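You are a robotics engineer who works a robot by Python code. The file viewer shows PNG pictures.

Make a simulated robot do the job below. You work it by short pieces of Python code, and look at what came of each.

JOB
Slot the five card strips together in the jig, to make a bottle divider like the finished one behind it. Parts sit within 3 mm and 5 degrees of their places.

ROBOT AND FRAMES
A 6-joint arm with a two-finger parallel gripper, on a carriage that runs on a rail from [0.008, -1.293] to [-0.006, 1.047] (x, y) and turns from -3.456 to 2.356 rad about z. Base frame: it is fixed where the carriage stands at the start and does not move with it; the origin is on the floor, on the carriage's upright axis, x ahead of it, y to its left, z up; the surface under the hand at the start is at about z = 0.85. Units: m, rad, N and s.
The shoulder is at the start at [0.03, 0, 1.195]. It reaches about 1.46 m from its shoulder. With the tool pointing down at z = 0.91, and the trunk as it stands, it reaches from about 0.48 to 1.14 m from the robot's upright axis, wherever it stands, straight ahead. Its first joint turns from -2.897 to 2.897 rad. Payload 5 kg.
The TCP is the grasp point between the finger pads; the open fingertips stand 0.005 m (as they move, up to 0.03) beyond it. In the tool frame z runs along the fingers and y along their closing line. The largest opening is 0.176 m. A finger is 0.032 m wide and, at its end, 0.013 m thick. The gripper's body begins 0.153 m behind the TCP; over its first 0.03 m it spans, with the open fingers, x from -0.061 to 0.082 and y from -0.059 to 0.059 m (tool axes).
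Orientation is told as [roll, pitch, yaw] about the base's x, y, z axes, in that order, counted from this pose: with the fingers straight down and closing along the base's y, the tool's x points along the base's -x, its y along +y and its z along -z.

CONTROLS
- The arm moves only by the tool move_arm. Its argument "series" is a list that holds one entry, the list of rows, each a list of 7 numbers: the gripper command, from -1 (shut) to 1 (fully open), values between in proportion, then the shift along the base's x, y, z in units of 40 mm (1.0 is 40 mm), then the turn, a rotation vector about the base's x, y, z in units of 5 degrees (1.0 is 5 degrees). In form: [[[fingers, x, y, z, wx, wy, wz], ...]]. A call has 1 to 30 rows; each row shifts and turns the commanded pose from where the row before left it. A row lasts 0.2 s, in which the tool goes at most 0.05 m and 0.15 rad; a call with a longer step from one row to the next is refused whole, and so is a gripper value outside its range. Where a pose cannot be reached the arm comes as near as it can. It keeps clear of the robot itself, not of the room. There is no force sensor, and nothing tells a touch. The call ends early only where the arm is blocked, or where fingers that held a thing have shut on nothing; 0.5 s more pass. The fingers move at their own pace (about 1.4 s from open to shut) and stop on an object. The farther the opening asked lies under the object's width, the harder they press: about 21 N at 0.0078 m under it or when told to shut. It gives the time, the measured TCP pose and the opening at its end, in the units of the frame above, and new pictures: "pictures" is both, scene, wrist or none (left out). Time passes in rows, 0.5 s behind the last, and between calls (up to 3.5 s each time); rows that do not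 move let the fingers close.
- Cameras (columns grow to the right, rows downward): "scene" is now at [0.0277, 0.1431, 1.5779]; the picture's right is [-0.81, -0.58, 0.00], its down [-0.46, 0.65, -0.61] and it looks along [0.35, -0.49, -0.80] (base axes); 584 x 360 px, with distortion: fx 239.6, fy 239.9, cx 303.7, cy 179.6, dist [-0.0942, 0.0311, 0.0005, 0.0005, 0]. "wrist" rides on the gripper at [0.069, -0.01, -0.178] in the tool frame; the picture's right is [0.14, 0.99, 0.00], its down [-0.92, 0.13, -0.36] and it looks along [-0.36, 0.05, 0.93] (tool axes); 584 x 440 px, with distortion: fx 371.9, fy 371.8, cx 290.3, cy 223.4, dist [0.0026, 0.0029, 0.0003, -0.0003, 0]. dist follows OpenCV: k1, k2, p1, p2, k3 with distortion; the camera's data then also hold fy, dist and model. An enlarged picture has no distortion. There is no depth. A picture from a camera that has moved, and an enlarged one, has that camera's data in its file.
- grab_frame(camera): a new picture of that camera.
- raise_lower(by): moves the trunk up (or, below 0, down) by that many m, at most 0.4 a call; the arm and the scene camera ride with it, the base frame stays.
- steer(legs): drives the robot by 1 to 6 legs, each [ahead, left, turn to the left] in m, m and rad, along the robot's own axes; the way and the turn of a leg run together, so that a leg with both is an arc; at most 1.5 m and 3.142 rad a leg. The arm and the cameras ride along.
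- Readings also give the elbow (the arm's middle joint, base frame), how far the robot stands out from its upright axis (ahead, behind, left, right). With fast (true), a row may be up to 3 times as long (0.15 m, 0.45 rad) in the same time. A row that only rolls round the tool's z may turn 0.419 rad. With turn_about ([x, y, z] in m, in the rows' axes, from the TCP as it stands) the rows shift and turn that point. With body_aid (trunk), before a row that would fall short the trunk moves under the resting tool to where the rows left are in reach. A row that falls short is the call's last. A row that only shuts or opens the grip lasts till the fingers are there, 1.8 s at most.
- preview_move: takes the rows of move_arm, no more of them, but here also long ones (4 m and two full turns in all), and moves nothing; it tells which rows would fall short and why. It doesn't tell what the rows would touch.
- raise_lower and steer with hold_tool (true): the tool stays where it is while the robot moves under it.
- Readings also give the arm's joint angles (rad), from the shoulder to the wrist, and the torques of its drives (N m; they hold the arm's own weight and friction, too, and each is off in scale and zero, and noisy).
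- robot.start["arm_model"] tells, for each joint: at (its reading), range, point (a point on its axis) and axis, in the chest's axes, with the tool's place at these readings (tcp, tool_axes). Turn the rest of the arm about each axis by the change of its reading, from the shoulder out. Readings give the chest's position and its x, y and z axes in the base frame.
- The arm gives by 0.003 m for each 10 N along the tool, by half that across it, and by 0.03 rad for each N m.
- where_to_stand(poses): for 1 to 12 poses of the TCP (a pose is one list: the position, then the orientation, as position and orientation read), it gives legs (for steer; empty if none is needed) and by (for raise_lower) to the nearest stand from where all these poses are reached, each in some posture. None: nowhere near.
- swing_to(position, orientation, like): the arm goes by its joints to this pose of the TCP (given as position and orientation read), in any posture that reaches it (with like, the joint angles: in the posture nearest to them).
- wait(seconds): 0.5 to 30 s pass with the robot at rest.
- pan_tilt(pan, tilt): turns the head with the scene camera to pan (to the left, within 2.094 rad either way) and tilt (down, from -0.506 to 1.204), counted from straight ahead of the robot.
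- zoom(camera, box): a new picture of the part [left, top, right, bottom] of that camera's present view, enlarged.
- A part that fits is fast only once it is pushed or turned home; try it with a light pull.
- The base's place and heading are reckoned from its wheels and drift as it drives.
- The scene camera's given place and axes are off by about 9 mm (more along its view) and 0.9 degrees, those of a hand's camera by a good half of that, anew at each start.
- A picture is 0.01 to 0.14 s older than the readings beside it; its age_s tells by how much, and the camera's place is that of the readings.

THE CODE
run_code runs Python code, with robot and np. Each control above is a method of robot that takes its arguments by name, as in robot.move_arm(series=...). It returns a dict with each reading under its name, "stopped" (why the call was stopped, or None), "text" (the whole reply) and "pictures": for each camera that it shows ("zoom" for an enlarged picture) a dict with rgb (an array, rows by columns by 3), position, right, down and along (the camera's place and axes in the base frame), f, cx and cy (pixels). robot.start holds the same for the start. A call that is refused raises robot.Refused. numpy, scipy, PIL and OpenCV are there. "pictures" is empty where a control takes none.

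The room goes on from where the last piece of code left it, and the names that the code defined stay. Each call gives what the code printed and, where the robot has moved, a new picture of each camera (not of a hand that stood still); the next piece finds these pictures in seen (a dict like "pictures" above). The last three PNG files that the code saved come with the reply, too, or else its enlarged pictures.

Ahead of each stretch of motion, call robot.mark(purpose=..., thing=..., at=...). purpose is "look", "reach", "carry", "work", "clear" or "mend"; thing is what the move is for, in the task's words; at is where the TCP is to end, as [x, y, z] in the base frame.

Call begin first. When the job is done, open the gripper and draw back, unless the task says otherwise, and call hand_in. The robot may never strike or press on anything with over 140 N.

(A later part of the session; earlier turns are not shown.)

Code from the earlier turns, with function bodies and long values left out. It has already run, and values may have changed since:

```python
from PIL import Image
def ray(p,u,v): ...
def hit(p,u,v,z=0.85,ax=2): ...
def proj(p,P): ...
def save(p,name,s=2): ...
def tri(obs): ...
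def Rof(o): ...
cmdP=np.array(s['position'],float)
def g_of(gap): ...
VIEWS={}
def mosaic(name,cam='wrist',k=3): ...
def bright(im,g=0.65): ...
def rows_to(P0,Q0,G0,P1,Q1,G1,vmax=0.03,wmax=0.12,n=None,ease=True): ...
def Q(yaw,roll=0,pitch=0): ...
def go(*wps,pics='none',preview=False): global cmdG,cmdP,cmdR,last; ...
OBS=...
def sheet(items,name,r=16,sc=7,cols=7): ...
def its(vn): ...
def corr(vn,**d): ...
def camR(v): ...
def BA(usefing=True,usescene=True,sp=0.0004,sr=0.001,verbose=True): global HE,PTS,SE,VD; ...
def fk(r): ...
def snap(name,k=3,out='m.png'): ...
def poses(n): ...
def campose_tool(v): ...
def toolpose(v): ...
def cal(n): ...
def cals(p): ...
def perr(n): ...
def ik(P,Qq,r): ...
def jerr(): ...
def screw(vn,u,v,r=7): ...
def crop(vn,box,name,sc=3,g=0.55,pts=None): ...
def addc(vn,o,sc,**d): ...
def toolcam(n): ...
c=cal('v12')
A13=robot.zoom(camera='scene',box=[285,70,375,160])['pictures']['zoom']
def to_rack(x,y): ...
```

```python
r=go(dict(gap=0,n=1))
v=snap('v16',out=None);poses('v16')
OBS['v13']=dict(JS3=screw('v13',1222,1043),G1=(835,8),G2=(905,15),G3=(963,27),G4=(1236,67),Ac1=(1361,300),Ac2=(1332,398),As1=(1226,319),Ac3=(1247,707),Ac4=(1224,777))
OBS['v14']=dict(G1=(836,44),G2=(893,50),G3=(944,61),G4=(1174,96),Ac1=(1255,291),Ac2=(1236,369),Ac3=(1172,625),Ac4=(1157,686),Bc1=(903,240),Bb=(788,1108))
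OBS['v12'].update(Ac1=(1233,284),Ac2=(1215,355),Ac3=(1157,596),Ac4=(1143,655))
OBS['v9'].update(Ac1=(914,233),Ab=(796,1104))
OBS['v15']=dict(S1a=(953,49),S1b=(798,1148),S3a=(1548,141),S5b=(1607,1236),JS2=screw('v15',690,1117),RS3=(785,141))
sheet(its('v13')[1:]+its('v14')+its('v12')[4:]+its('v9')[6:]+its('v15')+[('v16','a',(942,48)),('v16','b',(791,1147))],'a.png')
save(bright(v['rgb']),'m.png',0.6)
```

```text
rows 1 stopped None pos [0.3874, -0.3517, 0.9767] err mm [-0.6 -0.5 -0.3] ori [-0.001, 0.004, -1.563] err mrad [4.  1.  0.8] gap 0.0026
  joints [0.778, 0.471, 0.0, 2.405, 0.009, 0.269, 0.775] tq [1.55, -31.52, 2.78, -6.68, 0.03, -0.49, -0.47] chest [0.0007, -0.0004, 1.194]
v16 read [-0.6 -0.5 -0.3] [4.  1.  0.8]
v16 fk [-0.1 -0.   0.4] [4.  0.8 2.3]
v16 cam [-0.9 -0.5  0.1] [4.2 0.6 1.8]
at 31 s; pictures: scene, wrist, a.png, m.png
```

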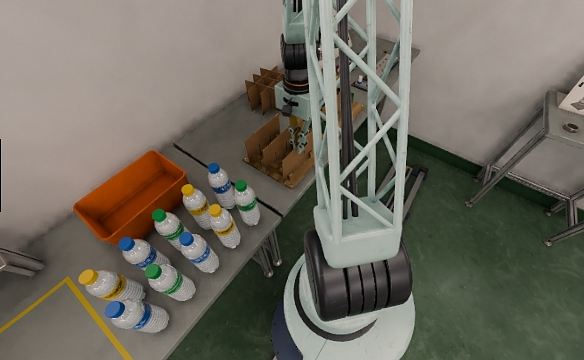

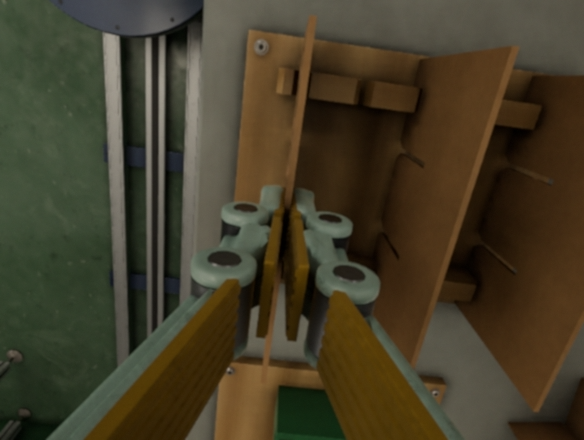

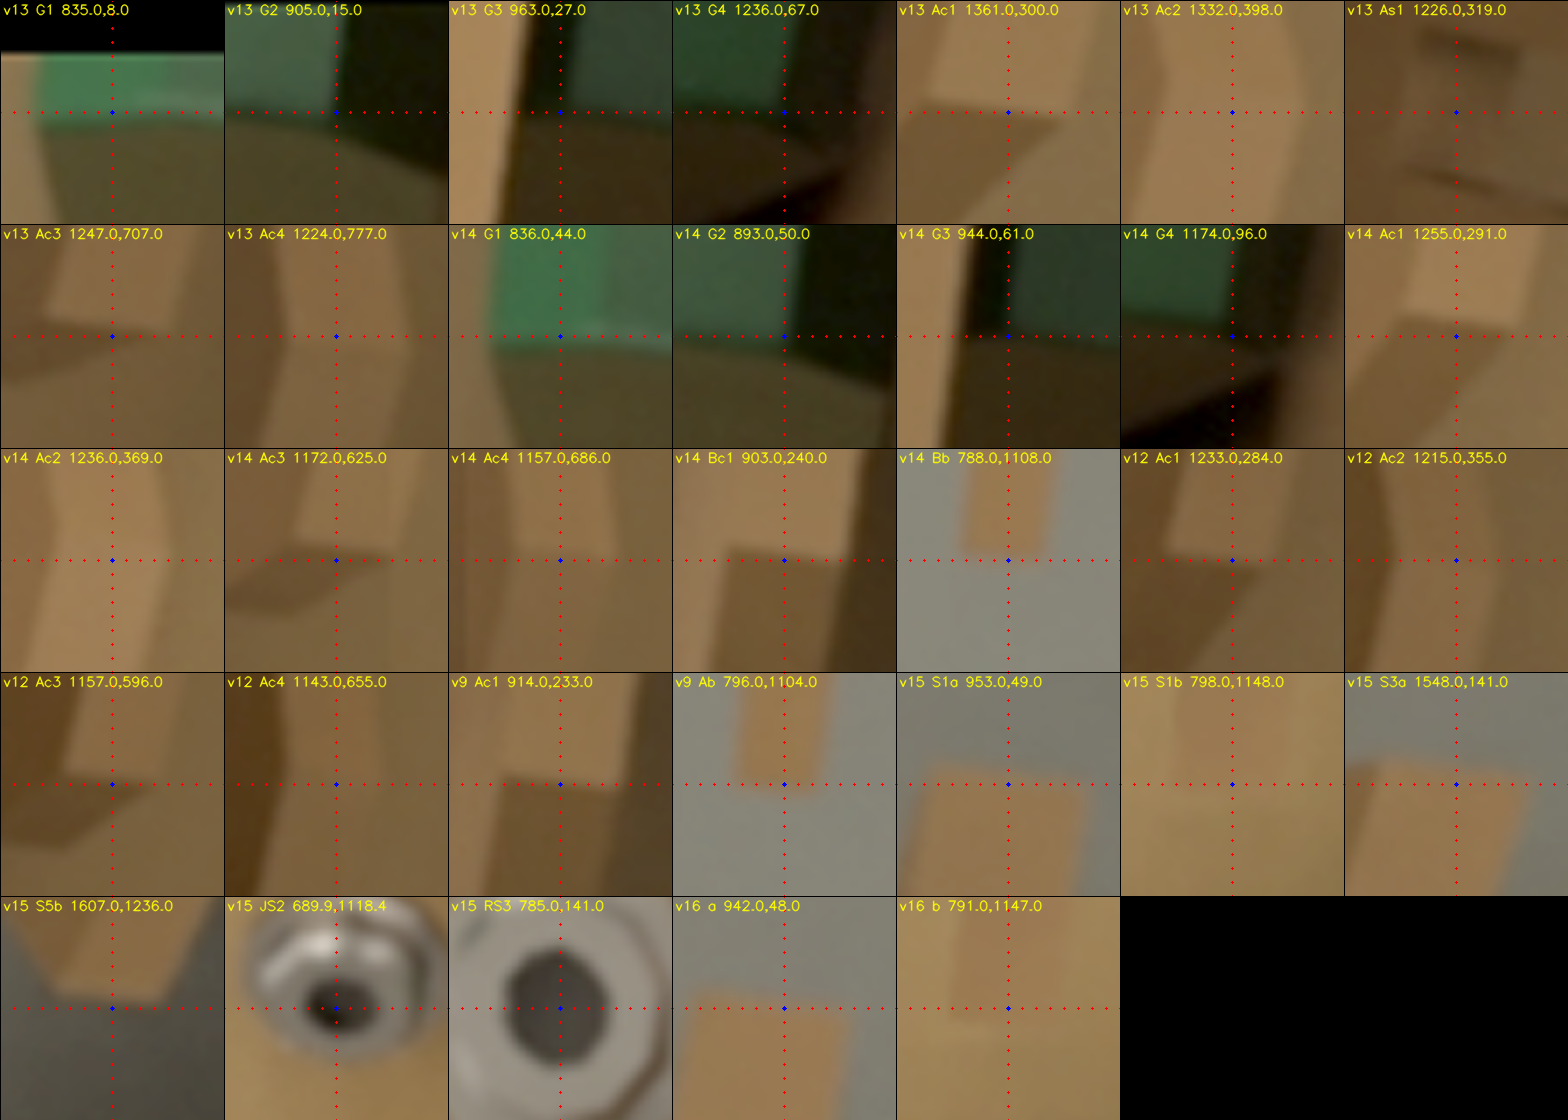

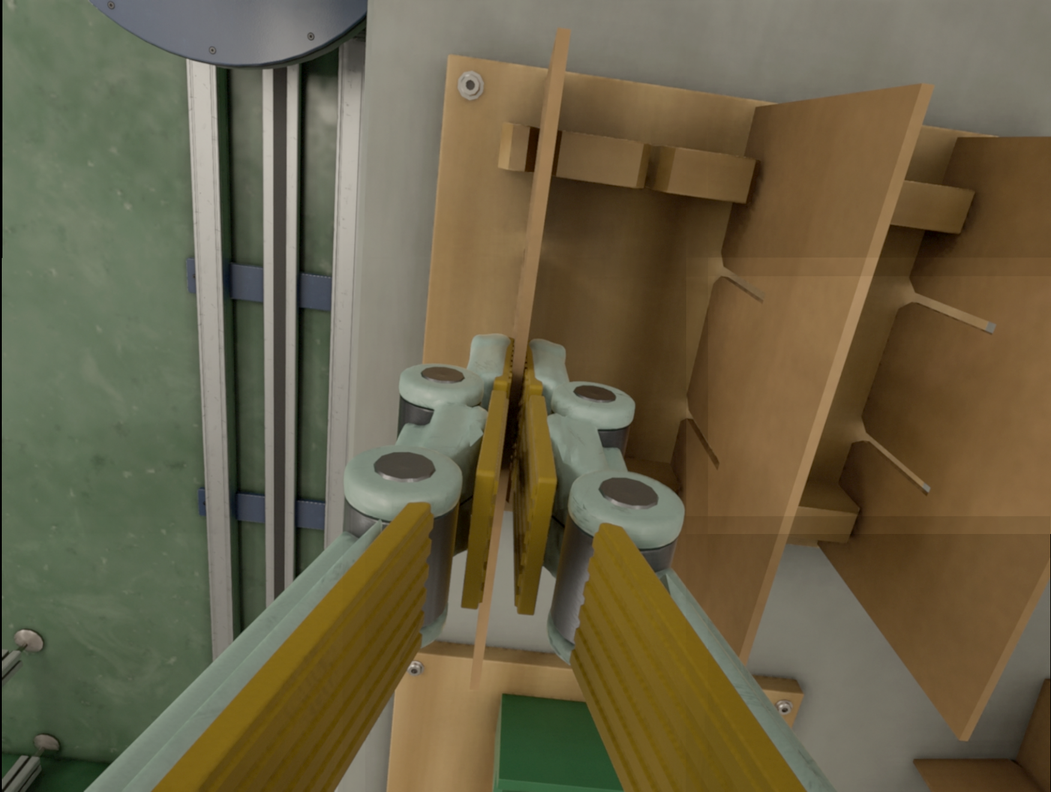

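```python
corr('v13',G1=(7,0.3),G2=(-1,2.3),G3=(1.2,.7),G4=(-1.8,.3),Ac1=(-1.5,0),Ac2=(0.3,-2.5),Ac3=(-.7,-1.3),Ac4=(1.7,1));del OBS['v13']['As1']
corr('v14',G1=(5.7,.3),G2=(1,2.3),G3=(.5,.7),G4=(-1.2,-1.7),Ac1=(.3,-2),Ac2=(.3,-2.5),Ac3=(1.2,-1.6),Ac4=(.9,-1),Bc1=(.3,-1),Bb=(-.9,0))
corr('v12',Ac1=(-1.9,0),Ac2=(-1.3,0),Ac3=(-.4,-.9),Ac4=(0,-1));corr('v9',Ab=(-1.3,1.1))
corr('v15',S1a=(.6,-1.7),S1b=(-1.3,1.5),S3a=(.5,-2.7),S5b=(-.8,-1.3),RS3=(-.5,-.1))
BA(sp=0.0005,sr=0.0007,verbose=False)
for n in ['v9','v12','v13','v14','v15']: perr(n)
for k in ['Ac1','Ac2','Ac3','Ac4','JS1','JS2','JS3','JS4','G2','G3','G4','G4b','G5b','F1','FB','W1','S1a','S1b','S3a','S3b','S5a','S5b']: print(k,PTS[k])
zt=np.mean([PTS[k][2] for k in ['Ac1','Ac3']])
print('Ab',hit(cal('v9'),*OBS['v9']['Ab'],zt),'Bc1',hit(cal('v14'),*OBS['v14']['Bc1'],zt),'Bb',hit(cal('v14'),*OBS['v14']['Bb'],zt))
c=cal('v15');tcm=toolcam('v16')
for k in ['S1a','S1b']: print(k,c['Rt'].T@(PTS[k]-c['pt']))
print(hit(tcm,940.5,47,-0.003),hit(tcm,790,1149,-0.003))
```

```text
v0 rms 0.25 {} [ 0.2  -0.31  0.17 -0.24  0.01  0.08]
v1 rms 0.32 {} [ 0.31 -0.05  0.15  0.23 -0.57 -0.92]
v2 rms 0.23 {} [-0.37  0.11 -0.32 -0.63  0.4   0.93]
v3 rms 0.14 {} [-0.61  0.52 -0.27  0.14  0.16 -0.28]
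v4 rms 0.19 {} [ 0.03 -0.1   0.15  0.29  0.01 -0.66]
v6 rms 0.36 {'G1': [-1.4, -0.0]} [ 0.14 -0.18 -0.71  1.2  -0.23  0.69]
v7 rms 0.23 {} [ 0.46 -0.21  0.03 -0.25 -0.06 -0.07]
v12 rms 0.27 {} [-0.73  0.35 -0.05  0.9   0.25 -0.39]
v9 rms 0.28 {} [ 0.47 -0.35  0.47 -0.83 -0.18  0.  ]
v13 rms 0.19 {} [ 0.37  0.13  0.02 -0.31 -0.41 -0.11]
v14 rms 0.35 {} [-0.46  0.2   0.28 -0.11  0.4   0.5 ]
v15 rms 0.08 {} [ 0.02 -0.08 -0.01 -0.12  0.11  0.31]
scene rms 0.45
scene rms 0.41
scene rms 0.62
fing [[1.1, -0.2], [-0.1, -0.9], [0.5, 0.2], [0.3, 0.7]] [ 0.7832 -0.013  -0.6568]
he [ 4.6347  3.1596  3.8427 -1.7776 -6.563   6.1349] sd [0.46 0.26 2.02 0.81 0.87 0.84] se [  0.4744   3.4722   4.0449  -5.7203  11.3659 -13.3581] cost 51.2563091153933
v9 true-cmd [-0.6 -1.6  1.1] [-2.  -2.8  2.1]
v12 true-cmd [ 0.1 -0.8 -1.4] [ 0.9 -2.9  3.4]
v13 true-cmd [ 0.1 -1.2  1. ] [2.1 0.3 2.2]
v14 true-cmd [ 1.2 -0.4  1.1] [-0.4 -1.4  2.8]
v15 true-cmd [-1.1 -0.4 -0.1] [4.6 1.6 2.2]
Ac1 [ 0.4967 -0.6377  0.9796]
Ac2 [ 0.4966 -0.6516  0.9802]
Ac3 [ 0.497  -0.7035  0.9803]
Ac4 [ 0.4977 -0.718   0.9787]
JS1 [ 0.5683 -0.5548  0.8624]
JS2 [ 0.3583 -0.5563  0.8623]
JS3 [ 0.5705 -0.8645  0.8626]
JS4 [ 0.3602 -0.8671  0.8618]
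G2 [ 0.4247 -0.5991  0.9039]
G3 [ 0.4365 -0.5991  0.9038]
G4 [ 0.4908 -0.5985  0.9042]
G4b [ 0.4943 -0.5982  0.8985]
G5b [ 0.4987 -0.5982  0.8984]
F1 [ 0.5207 -0.8556  0.912 ]
FB [ 0.5201 -0.8222  0.8599]
W1 [ 0.5181 -0.5665  0.9144]
S1a [ 0.3872 -0.2535  0.9798]
S1b [ 0.3887 -0.4485  0.9798]
S3a [ 0.4712 -0.2528  0.9798]
S3b [ 0.4726 -0.4486  0.9784]
S5a [ 0.5551 -0.2523  0.9801]
S5b [ 0.5568 -0.4474  0.9796]
Ab [ 0.4987 -0.8413  0.98  ] Bc1 [ 0.4308 -0.6383  0.98  ] Bb [ 0.4327 -0.8415  0.98  ]
S1a [ 0.0982  0.0012 -0.0025]
S1b [-0.0968  0.0009 -0.0033]
[ 0.0979 -0.0006 -0.003 ] [-0.0972 -0.0004 -0.003 ]
at 31 s; pictures: none, as the robot has not moved
```

```python
robot.mark(purpose='carry',thing='first short card strip',at=[0.4653,-0.7765,0.977])
def to_jig(x,y,q,zh=1.107,preview=False):
    p0=cmdP.copy();d=np.array([x,y])-p0[:2];d/=np.linalg.norm(d)
    return go(dict(p=p0+[0,0,0.012],n=1),dict(p=p0+[0,0,0.06],n=2),dict(p=p0+[0,-0.012,0.095],n=1),dict(p=p0+[0,-0.03,0.125],n=1),dict(p=p0+[0.002,-0.055,0.146],n=1),
       dict(p=[x-0.012*d[0],y-0.012*d[1],1.124],q=q,n=12,ease=False),dict(p=[x-0.001*d[0],y-0.001*d[1],1.116],n=1),dict(p=[x,y,zh],n=1),preview=preview)
to_jig(0.4653,-0.7765,Q(0.43,pitch=0.25),preview=True)
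r=to_jig(0.4653,-0.7765,Q(0.43,pitch=0.25))
v=snap('v17');poses('v17')
A17=robot.zoom(camera='scene',box=[285,55,375,145])['pictures']['zoom'];save(bright(A17['rgb']),'a.png')
```

```text
20 every row is in reach
rows 20 stopped None pos [0.4645, -0.7758, 1.1071] err mm [-0.8  0.7  0.1] ori [-0.002, 0.006, 0.009] err mrad [-2.   1.6  1.5] gap 0.0026
  joints [1.058, 0.728, 0.0, 1.396, -0.007, 1.019, -1.065] tq [1.74, -48.21, 2.75, -16.95, 0.15, -0.28, -0.56] chest [0.0006, -0.0003, 1.1941]
v17 read [-0.8  0.7  0.1] [-2.   1.6  1.5]
v17 fk [-0.2  0.4  0.4] [-1.8  1.5  3.3]
v17 cam [-0.9  0.5  0.6] [-1.6  1.3  2.2]
at 35 s; pictures: scene, wrist, m.png, a.png
```

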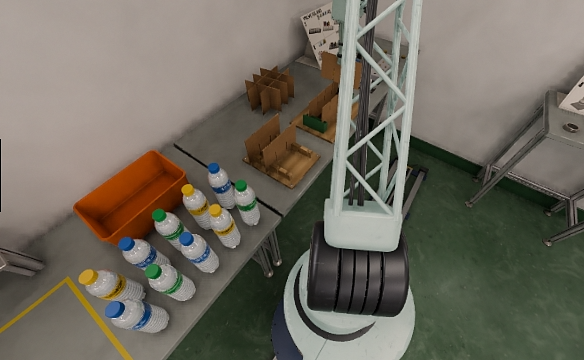

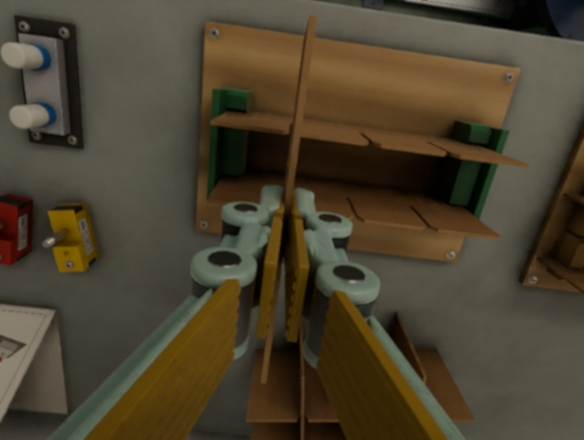

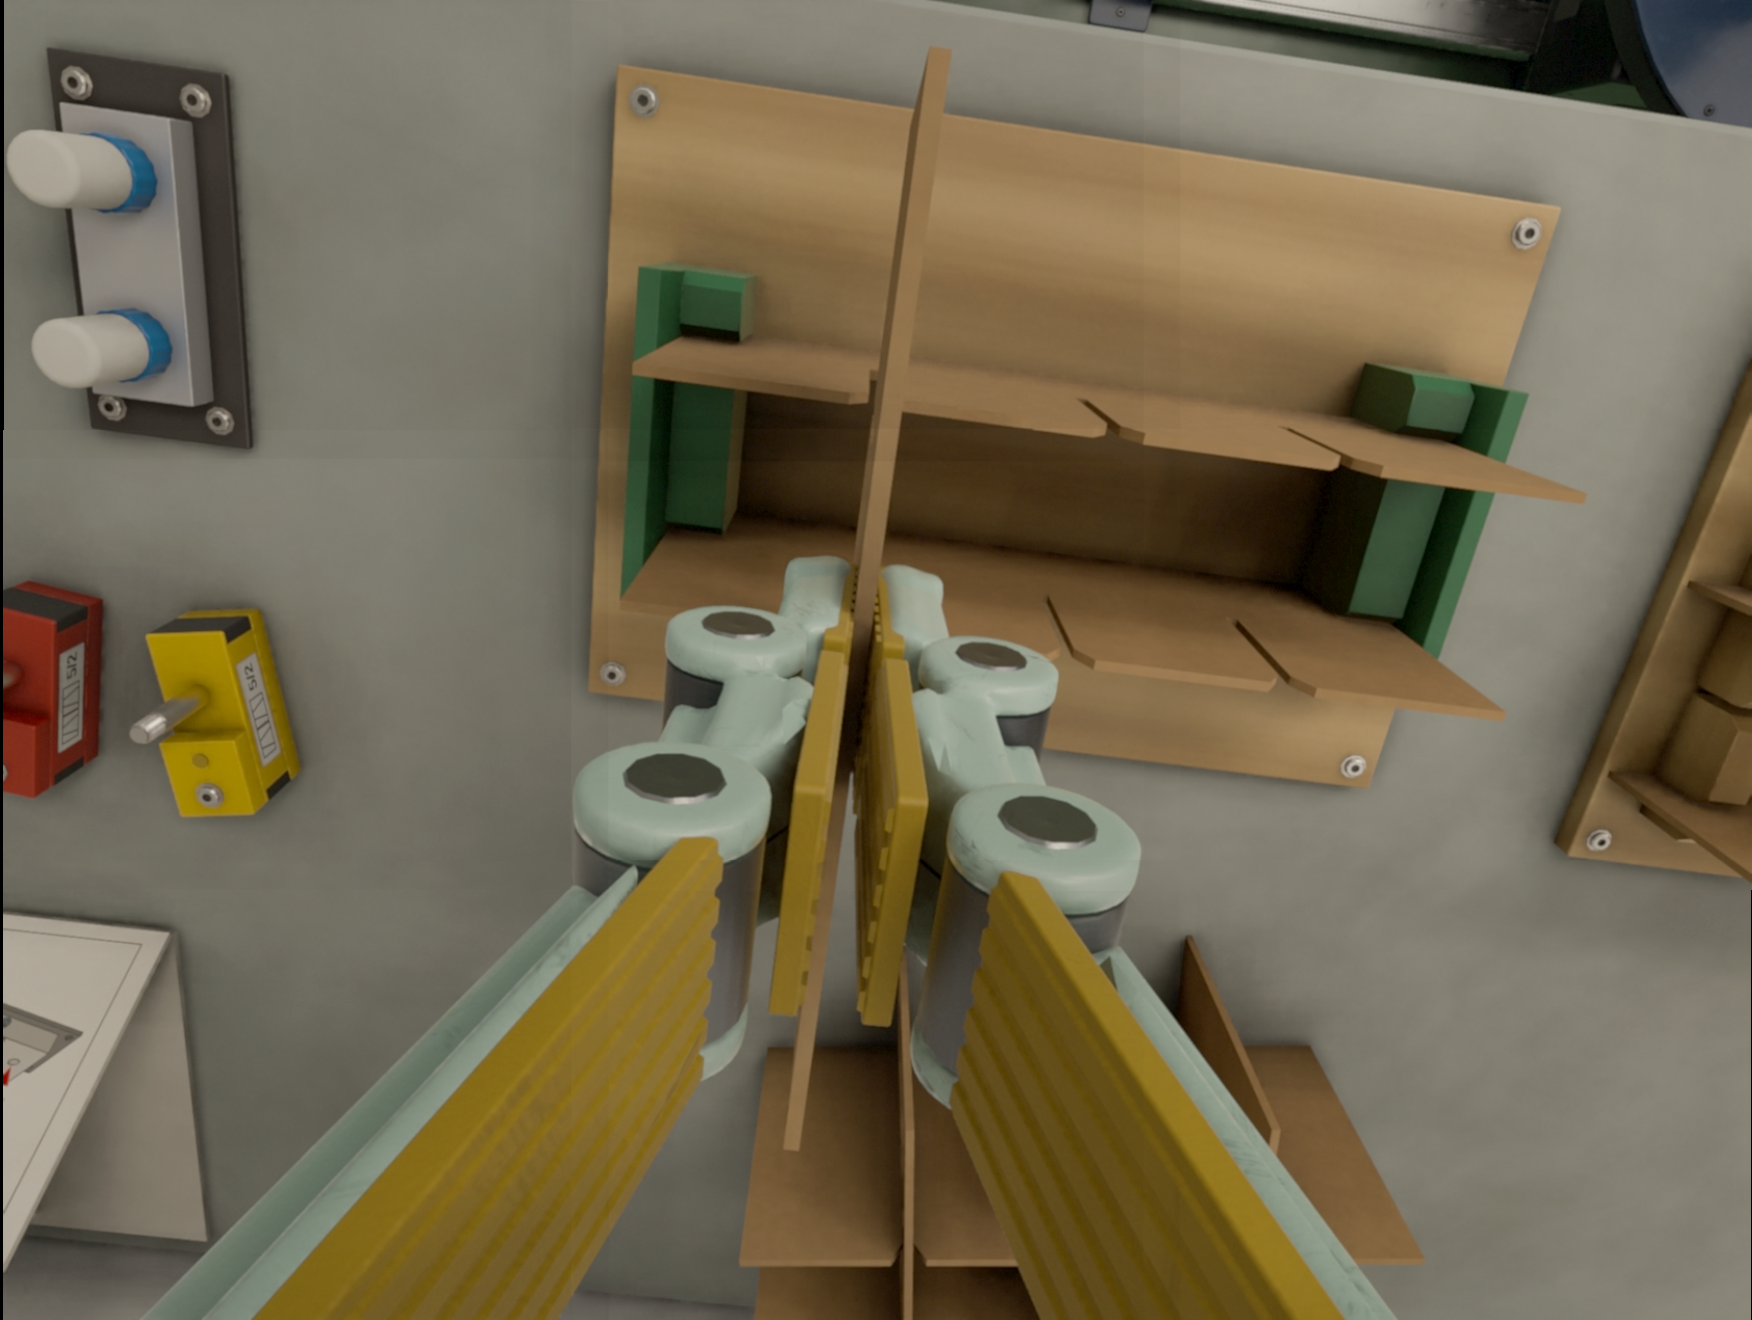

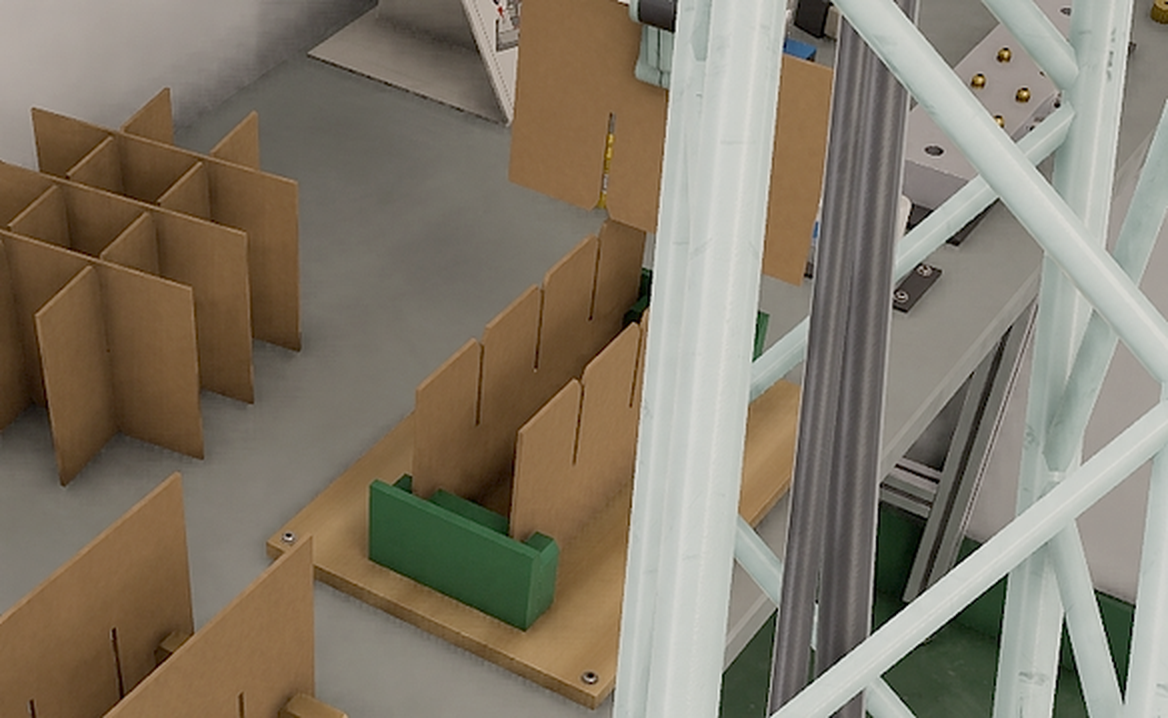

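```python
OBS['v17']=dict(JS4=screw('v17',642,99),JS2=screw('v17',1529,232),JS3=screw('v17',611,675),JS1=screw('v17',1355,767),RS2=screw('v17',1602,841))
BA(sp=0.0005,sr=0.0007,verbose=False);perr('v17')
c=cal('v17')
pp=dict(Bb=(633,368),Ba=(1585,497),Aa=(1504,715),Ab=(621,603),Bc6=(853,398))
for k,uv in pp.items(): print(k,hit(c,*uv,0.980))
sheet([('v17',k,uv) for k,uv in pp.items()]+[('v17','a',(940.5,47)),('v17','b',(790,1149))],'b.png')
def strip_pts(c,x0,y0,z0,tilt=0.004):
    T=np.array([[x0+a-tilt*0.12,y0,z0+0.12+tilt*a] for a in (0.033,-0.033)]);return c['pt']+T@c['Rt'].T
sp_=strip_pts(c,0.0004,-0.0005,-0.003);print(sp_)
crop('v17',[810,340,950,460],'a.png',8,g=0.7,pts=proj(c,[sp_[0],sp_[0]+[0,-0.0015,0],[0.4321,-0.7772,0.98]]))
VIEWS['A']=A17;crop('A',[260,40,340,170],'c.png',8,pts=proj(cals(A17),[sp_[1],[0.498,-0.7767,0.98]]));del VIEWS['A']
```

```text
v0 rms 0.26 {} [ 0.18 -0.26  0.13 -0.17  0.06  0.08]
v1 rms 0.33 {} [ 0.34 -0.04  0.13  0.35 -0.55 -0.85]
v2 rms 0.23 {} [-0.34  0.12 -0.32 -0.73  0.38  1.  ]
v3 rms 0.14 {} [-0.6   0.51 -0.25  0.11  0.15 -0.24]
v4 rms 0.19 {} [ 0.01 -0.12  0.18  0.25  0.01 -0.62]
v6 rms 0.36 {'G1': [-1.4, -0.0]} [ 0.11 -0.18 -0.68  1.38 -0.21  0.71]
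v7 rms 0.22 {} [ 0.37 -0.16 -0.05 -0.16 -0.06 -0.13]
v12 rms 0.27 {} [-0.78  0.41  0.06  0.78  0.21 -0.44]
v9 rms 0.27 {} [ 0.39 -0.31  0.43 -0.73 -0.18 -0.04]
v13 rms 0.19 {} [ 0.3   0.18  0.12 -0.37 -0.42 -0.18]
v14 rms 0.35 {} [-0.51  0.24  0.36 -0.08  0.41  0.5 ]
v15 rms 0.08 {} [ 0.03 -0.08  0.06 -0.15  0.11  0.34]
v17 rms 0.12 {} [ 0.26 -0.26 -0.27 -0.21 -0.1  -0.01]
scene rms 0.46
scene rms 0.44
scene rms 0.64
fing [[1.4, -0.1], [0.2, -0.9], [0.8, 0.2], [0.6, 0.7]] [ 0.7886  0.0152 -0.6751]
he [ 4.6802  3.1809  3.7787 -1.5203 -6.7086  6.3892] sd [0.4  0.25 1.97 0.72 0.82 0.75] se [  0.6479   3.4771   3.8195  -6.1825  11.5888 -13.155 ] cost 52.786469160888856
v17 true-cmd [-0.7  0.2  0.3] [-1.8  1.2  2.2]
Bb [ 0.4326 -0.8414  0.98  ]
Ba [ 0.43   -0.5809  0.98  ]
Aa [ 0.4957 -0.5804  0.98  ]
Ab [ 0.498  -0.8406  0.98  ]
Bc6 [ 0.4321 -0.7831  0.98  ]
[[ 0.4311 -0.7773  0.9904]
 [ 0.4971 -0.7767  0.9903]]
at 35 s; pictures: b.png, a.png, c.png
```

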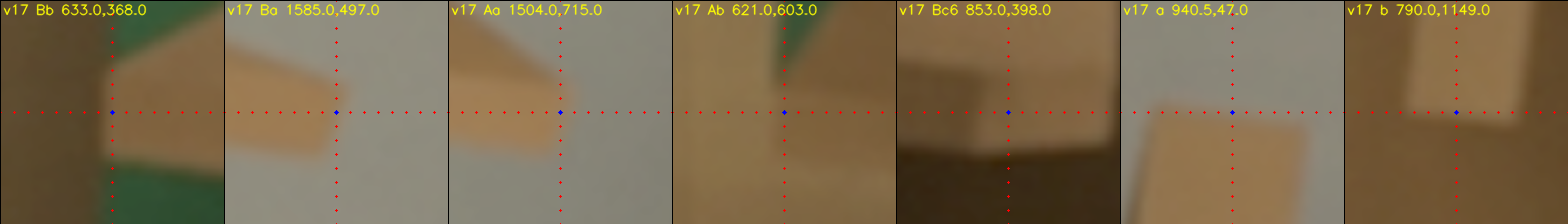

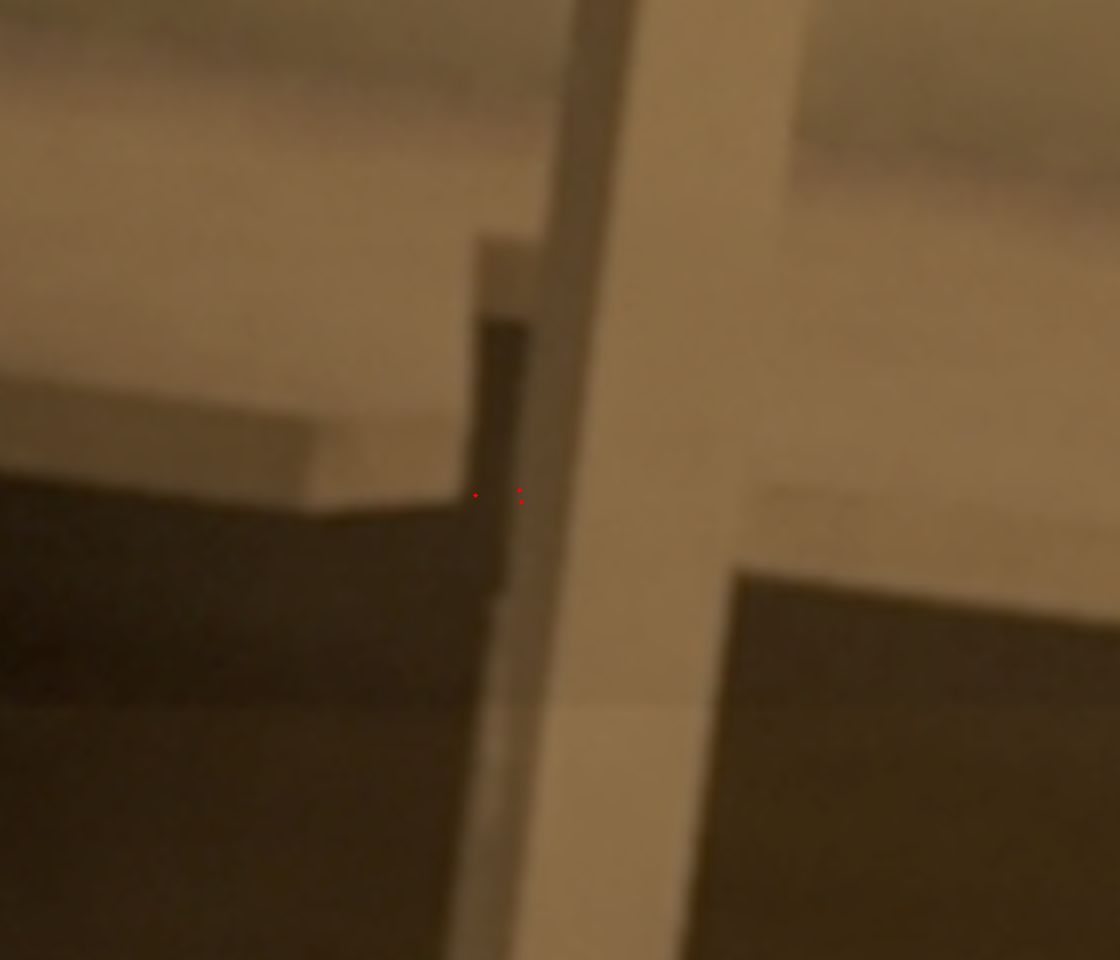

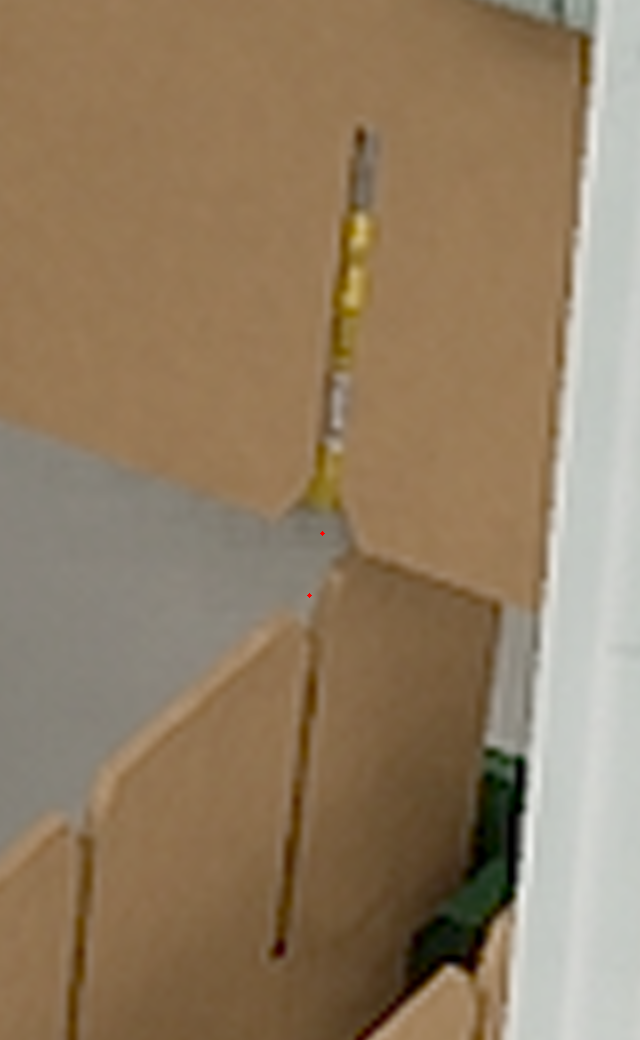

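```python
r=go(dict(p=[0.4656,-0.7770,1.101],n=1),dict(p=[0.4656,-0.7770,1.077],n=4,ease=False),dict(p=[0.4656,-0.7768,1.055],n=2))
v=snap('v18');poses('v18')
A18=robot.zoom(camera='scene',box=[285,55,375,145])['pictures']['zoom'];save(bright(A18['rgb']),'a.png')
sheet([(n,k,uv) for n in ['v17','v18'] for k,uv in [('a',(940.5,47)),('b',(791,1150))]],'b.png',cols=4)
```

```text
rows 7 stopped None pos [0.4653, -0.7767, 1.0557] err mm [-0.3  0.1  0.7] ori [0.0, 0.006, 0.008] err mrad [-0.   1.6  0.5] gap 0.0026
  joints [1.059, 0.77, 0.0, 1.429, -0.007, 0.944, -1.065] tq [1.18, -50.08, 2.95, -16.3, 0.19, -0.43, -0.44] chest [0.0006, -0.0004, 1.194]
v18 read [-0.3  0.1  0.7] [-0.   1.6  0.5]
v18 fk [-0.2 -1.4  1.1] [-1.6  1.2  2.7]
v18 cam [-1.  -0.5  0.9] [-0.5  1.6  1.7]
at 37 s; pictures: scene, wrist, m.png, a.png, b.png
```

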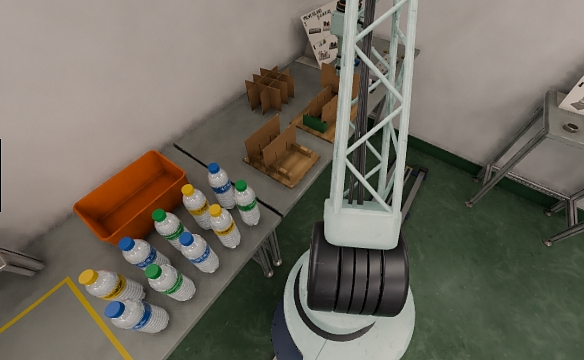

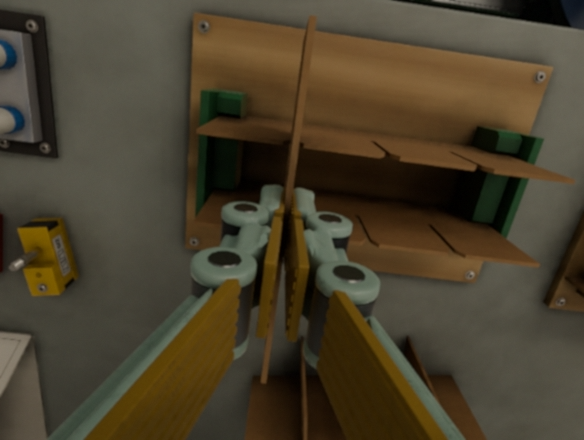

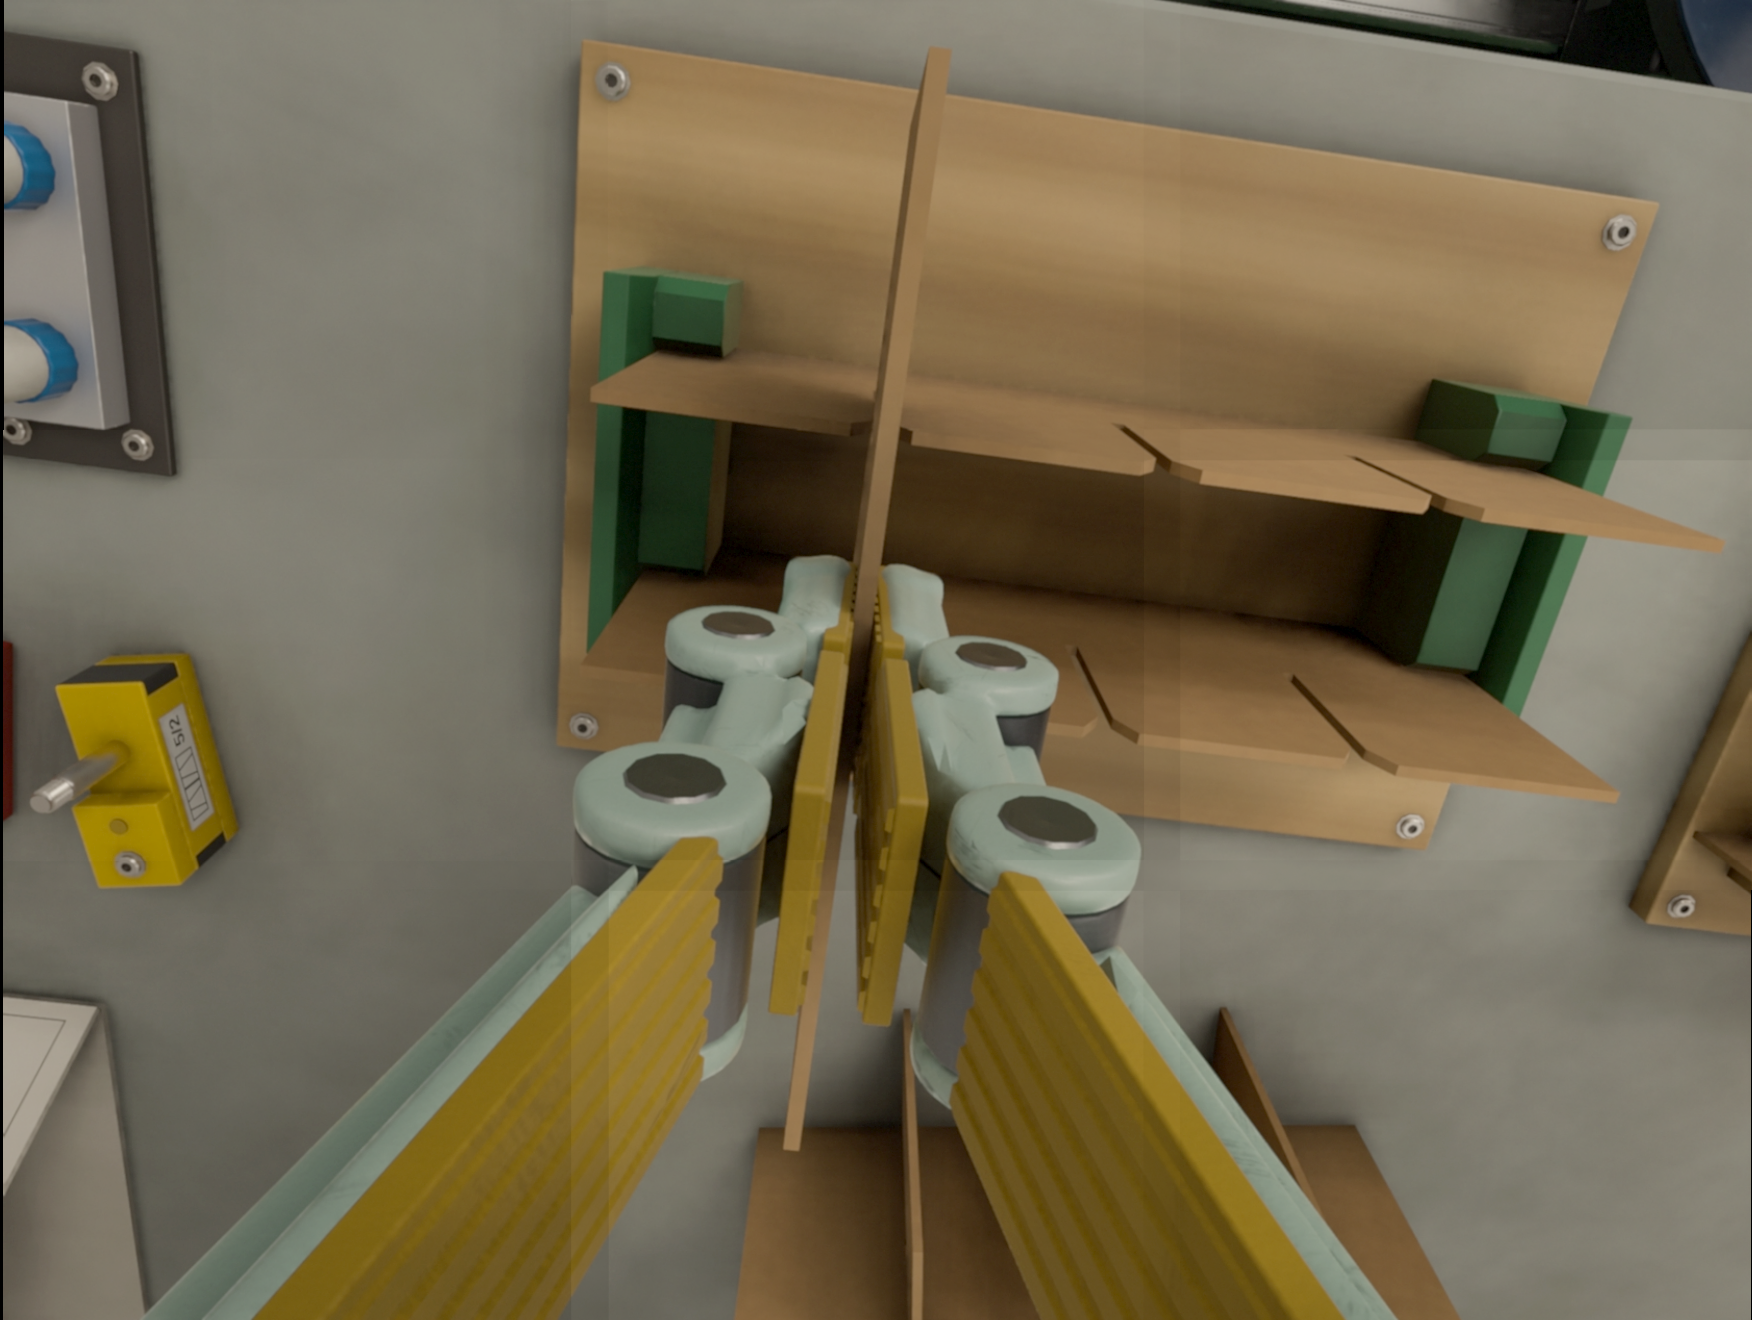

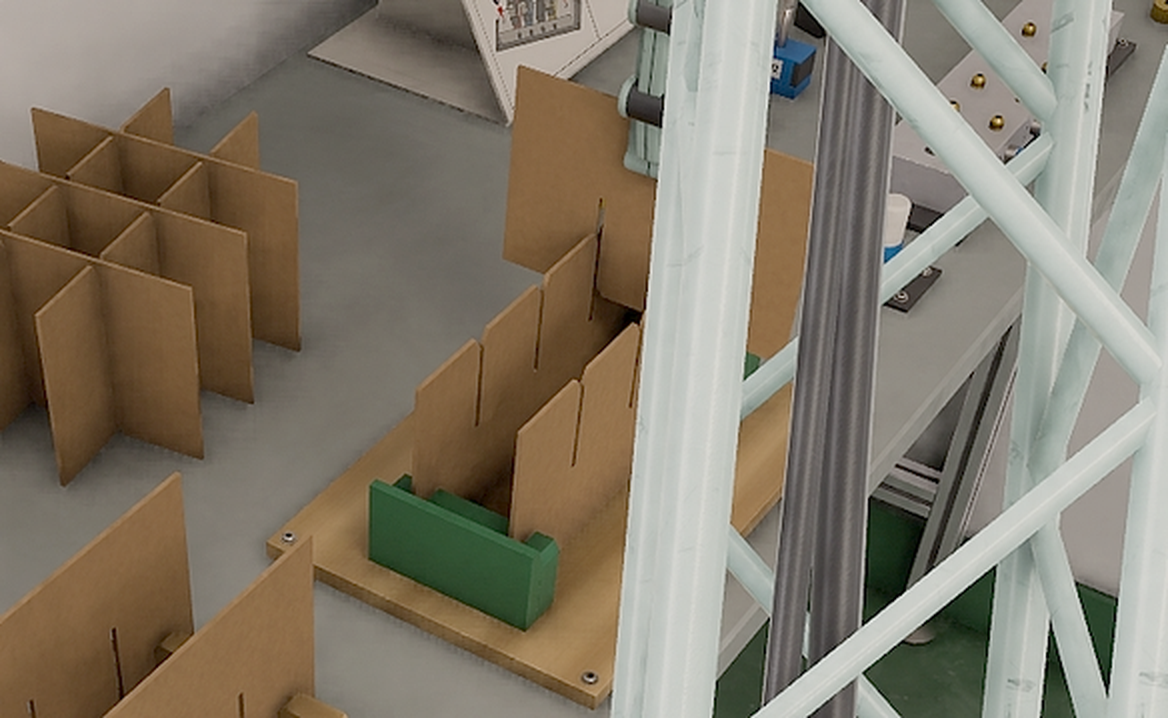

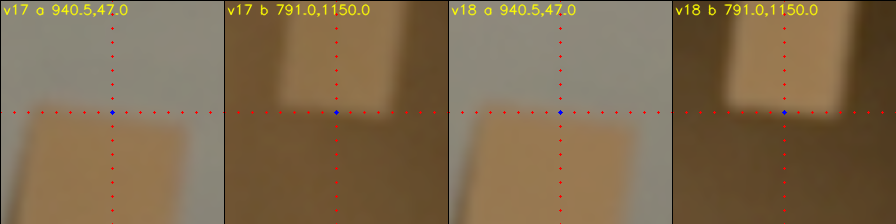

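```python
robot.mark(purpose='work',thing='first short card strip',at=[0.4656,-0.7766,0.9755])
r=go(dict(p=[0.4657,-0.7768,1.025],n=3,ease=False),dict(p=[0.4657,-0.7766,0.987],n=3,ease=False),dict(p=[0.4657,-0.7766,0.9755],n=2))
v=snap('v19');poses('v19')
A19=robot.zoom(camera='scene',box=[285,55,375,145])['pictures']['zoom'];save(bright(A19['rgb']),'a.png')
sheet([(n,k,uv) for n in ['v17','v19'] for k,uv in [('a',(940.5,47)),('b',(791,1150))]],'b.png',cols=4)
```

```text
rows 8 stopped None pos [0.465, -0.7764, 0.9776] err mm [-0.7  0.2  2.1] ori [0.0, 0.006, 0.008] err mrad [-0.   1.6  0.5] gap 0.0026
  joints [1.058, 0.84, 0.0, 1.473, -0.007, 0.833, -1.063] tq [1.84, -49.73, 2.74, -14.24, 0.2, -0.09, -0.67] chest [0.0006, -0.0003, 1.1941]
v19 read [-0.7  0.2  2.1] [-0.   1.6  0.5]
v19 fk [-0.3  0.5  1.1] [1.2 2.3 2.3]
v19 cam [-1.3  0.6  1.6] [0.7 2.1 1.5]
at 39 s; pictures: scene, wrist, m.png, a.png, b.png
```

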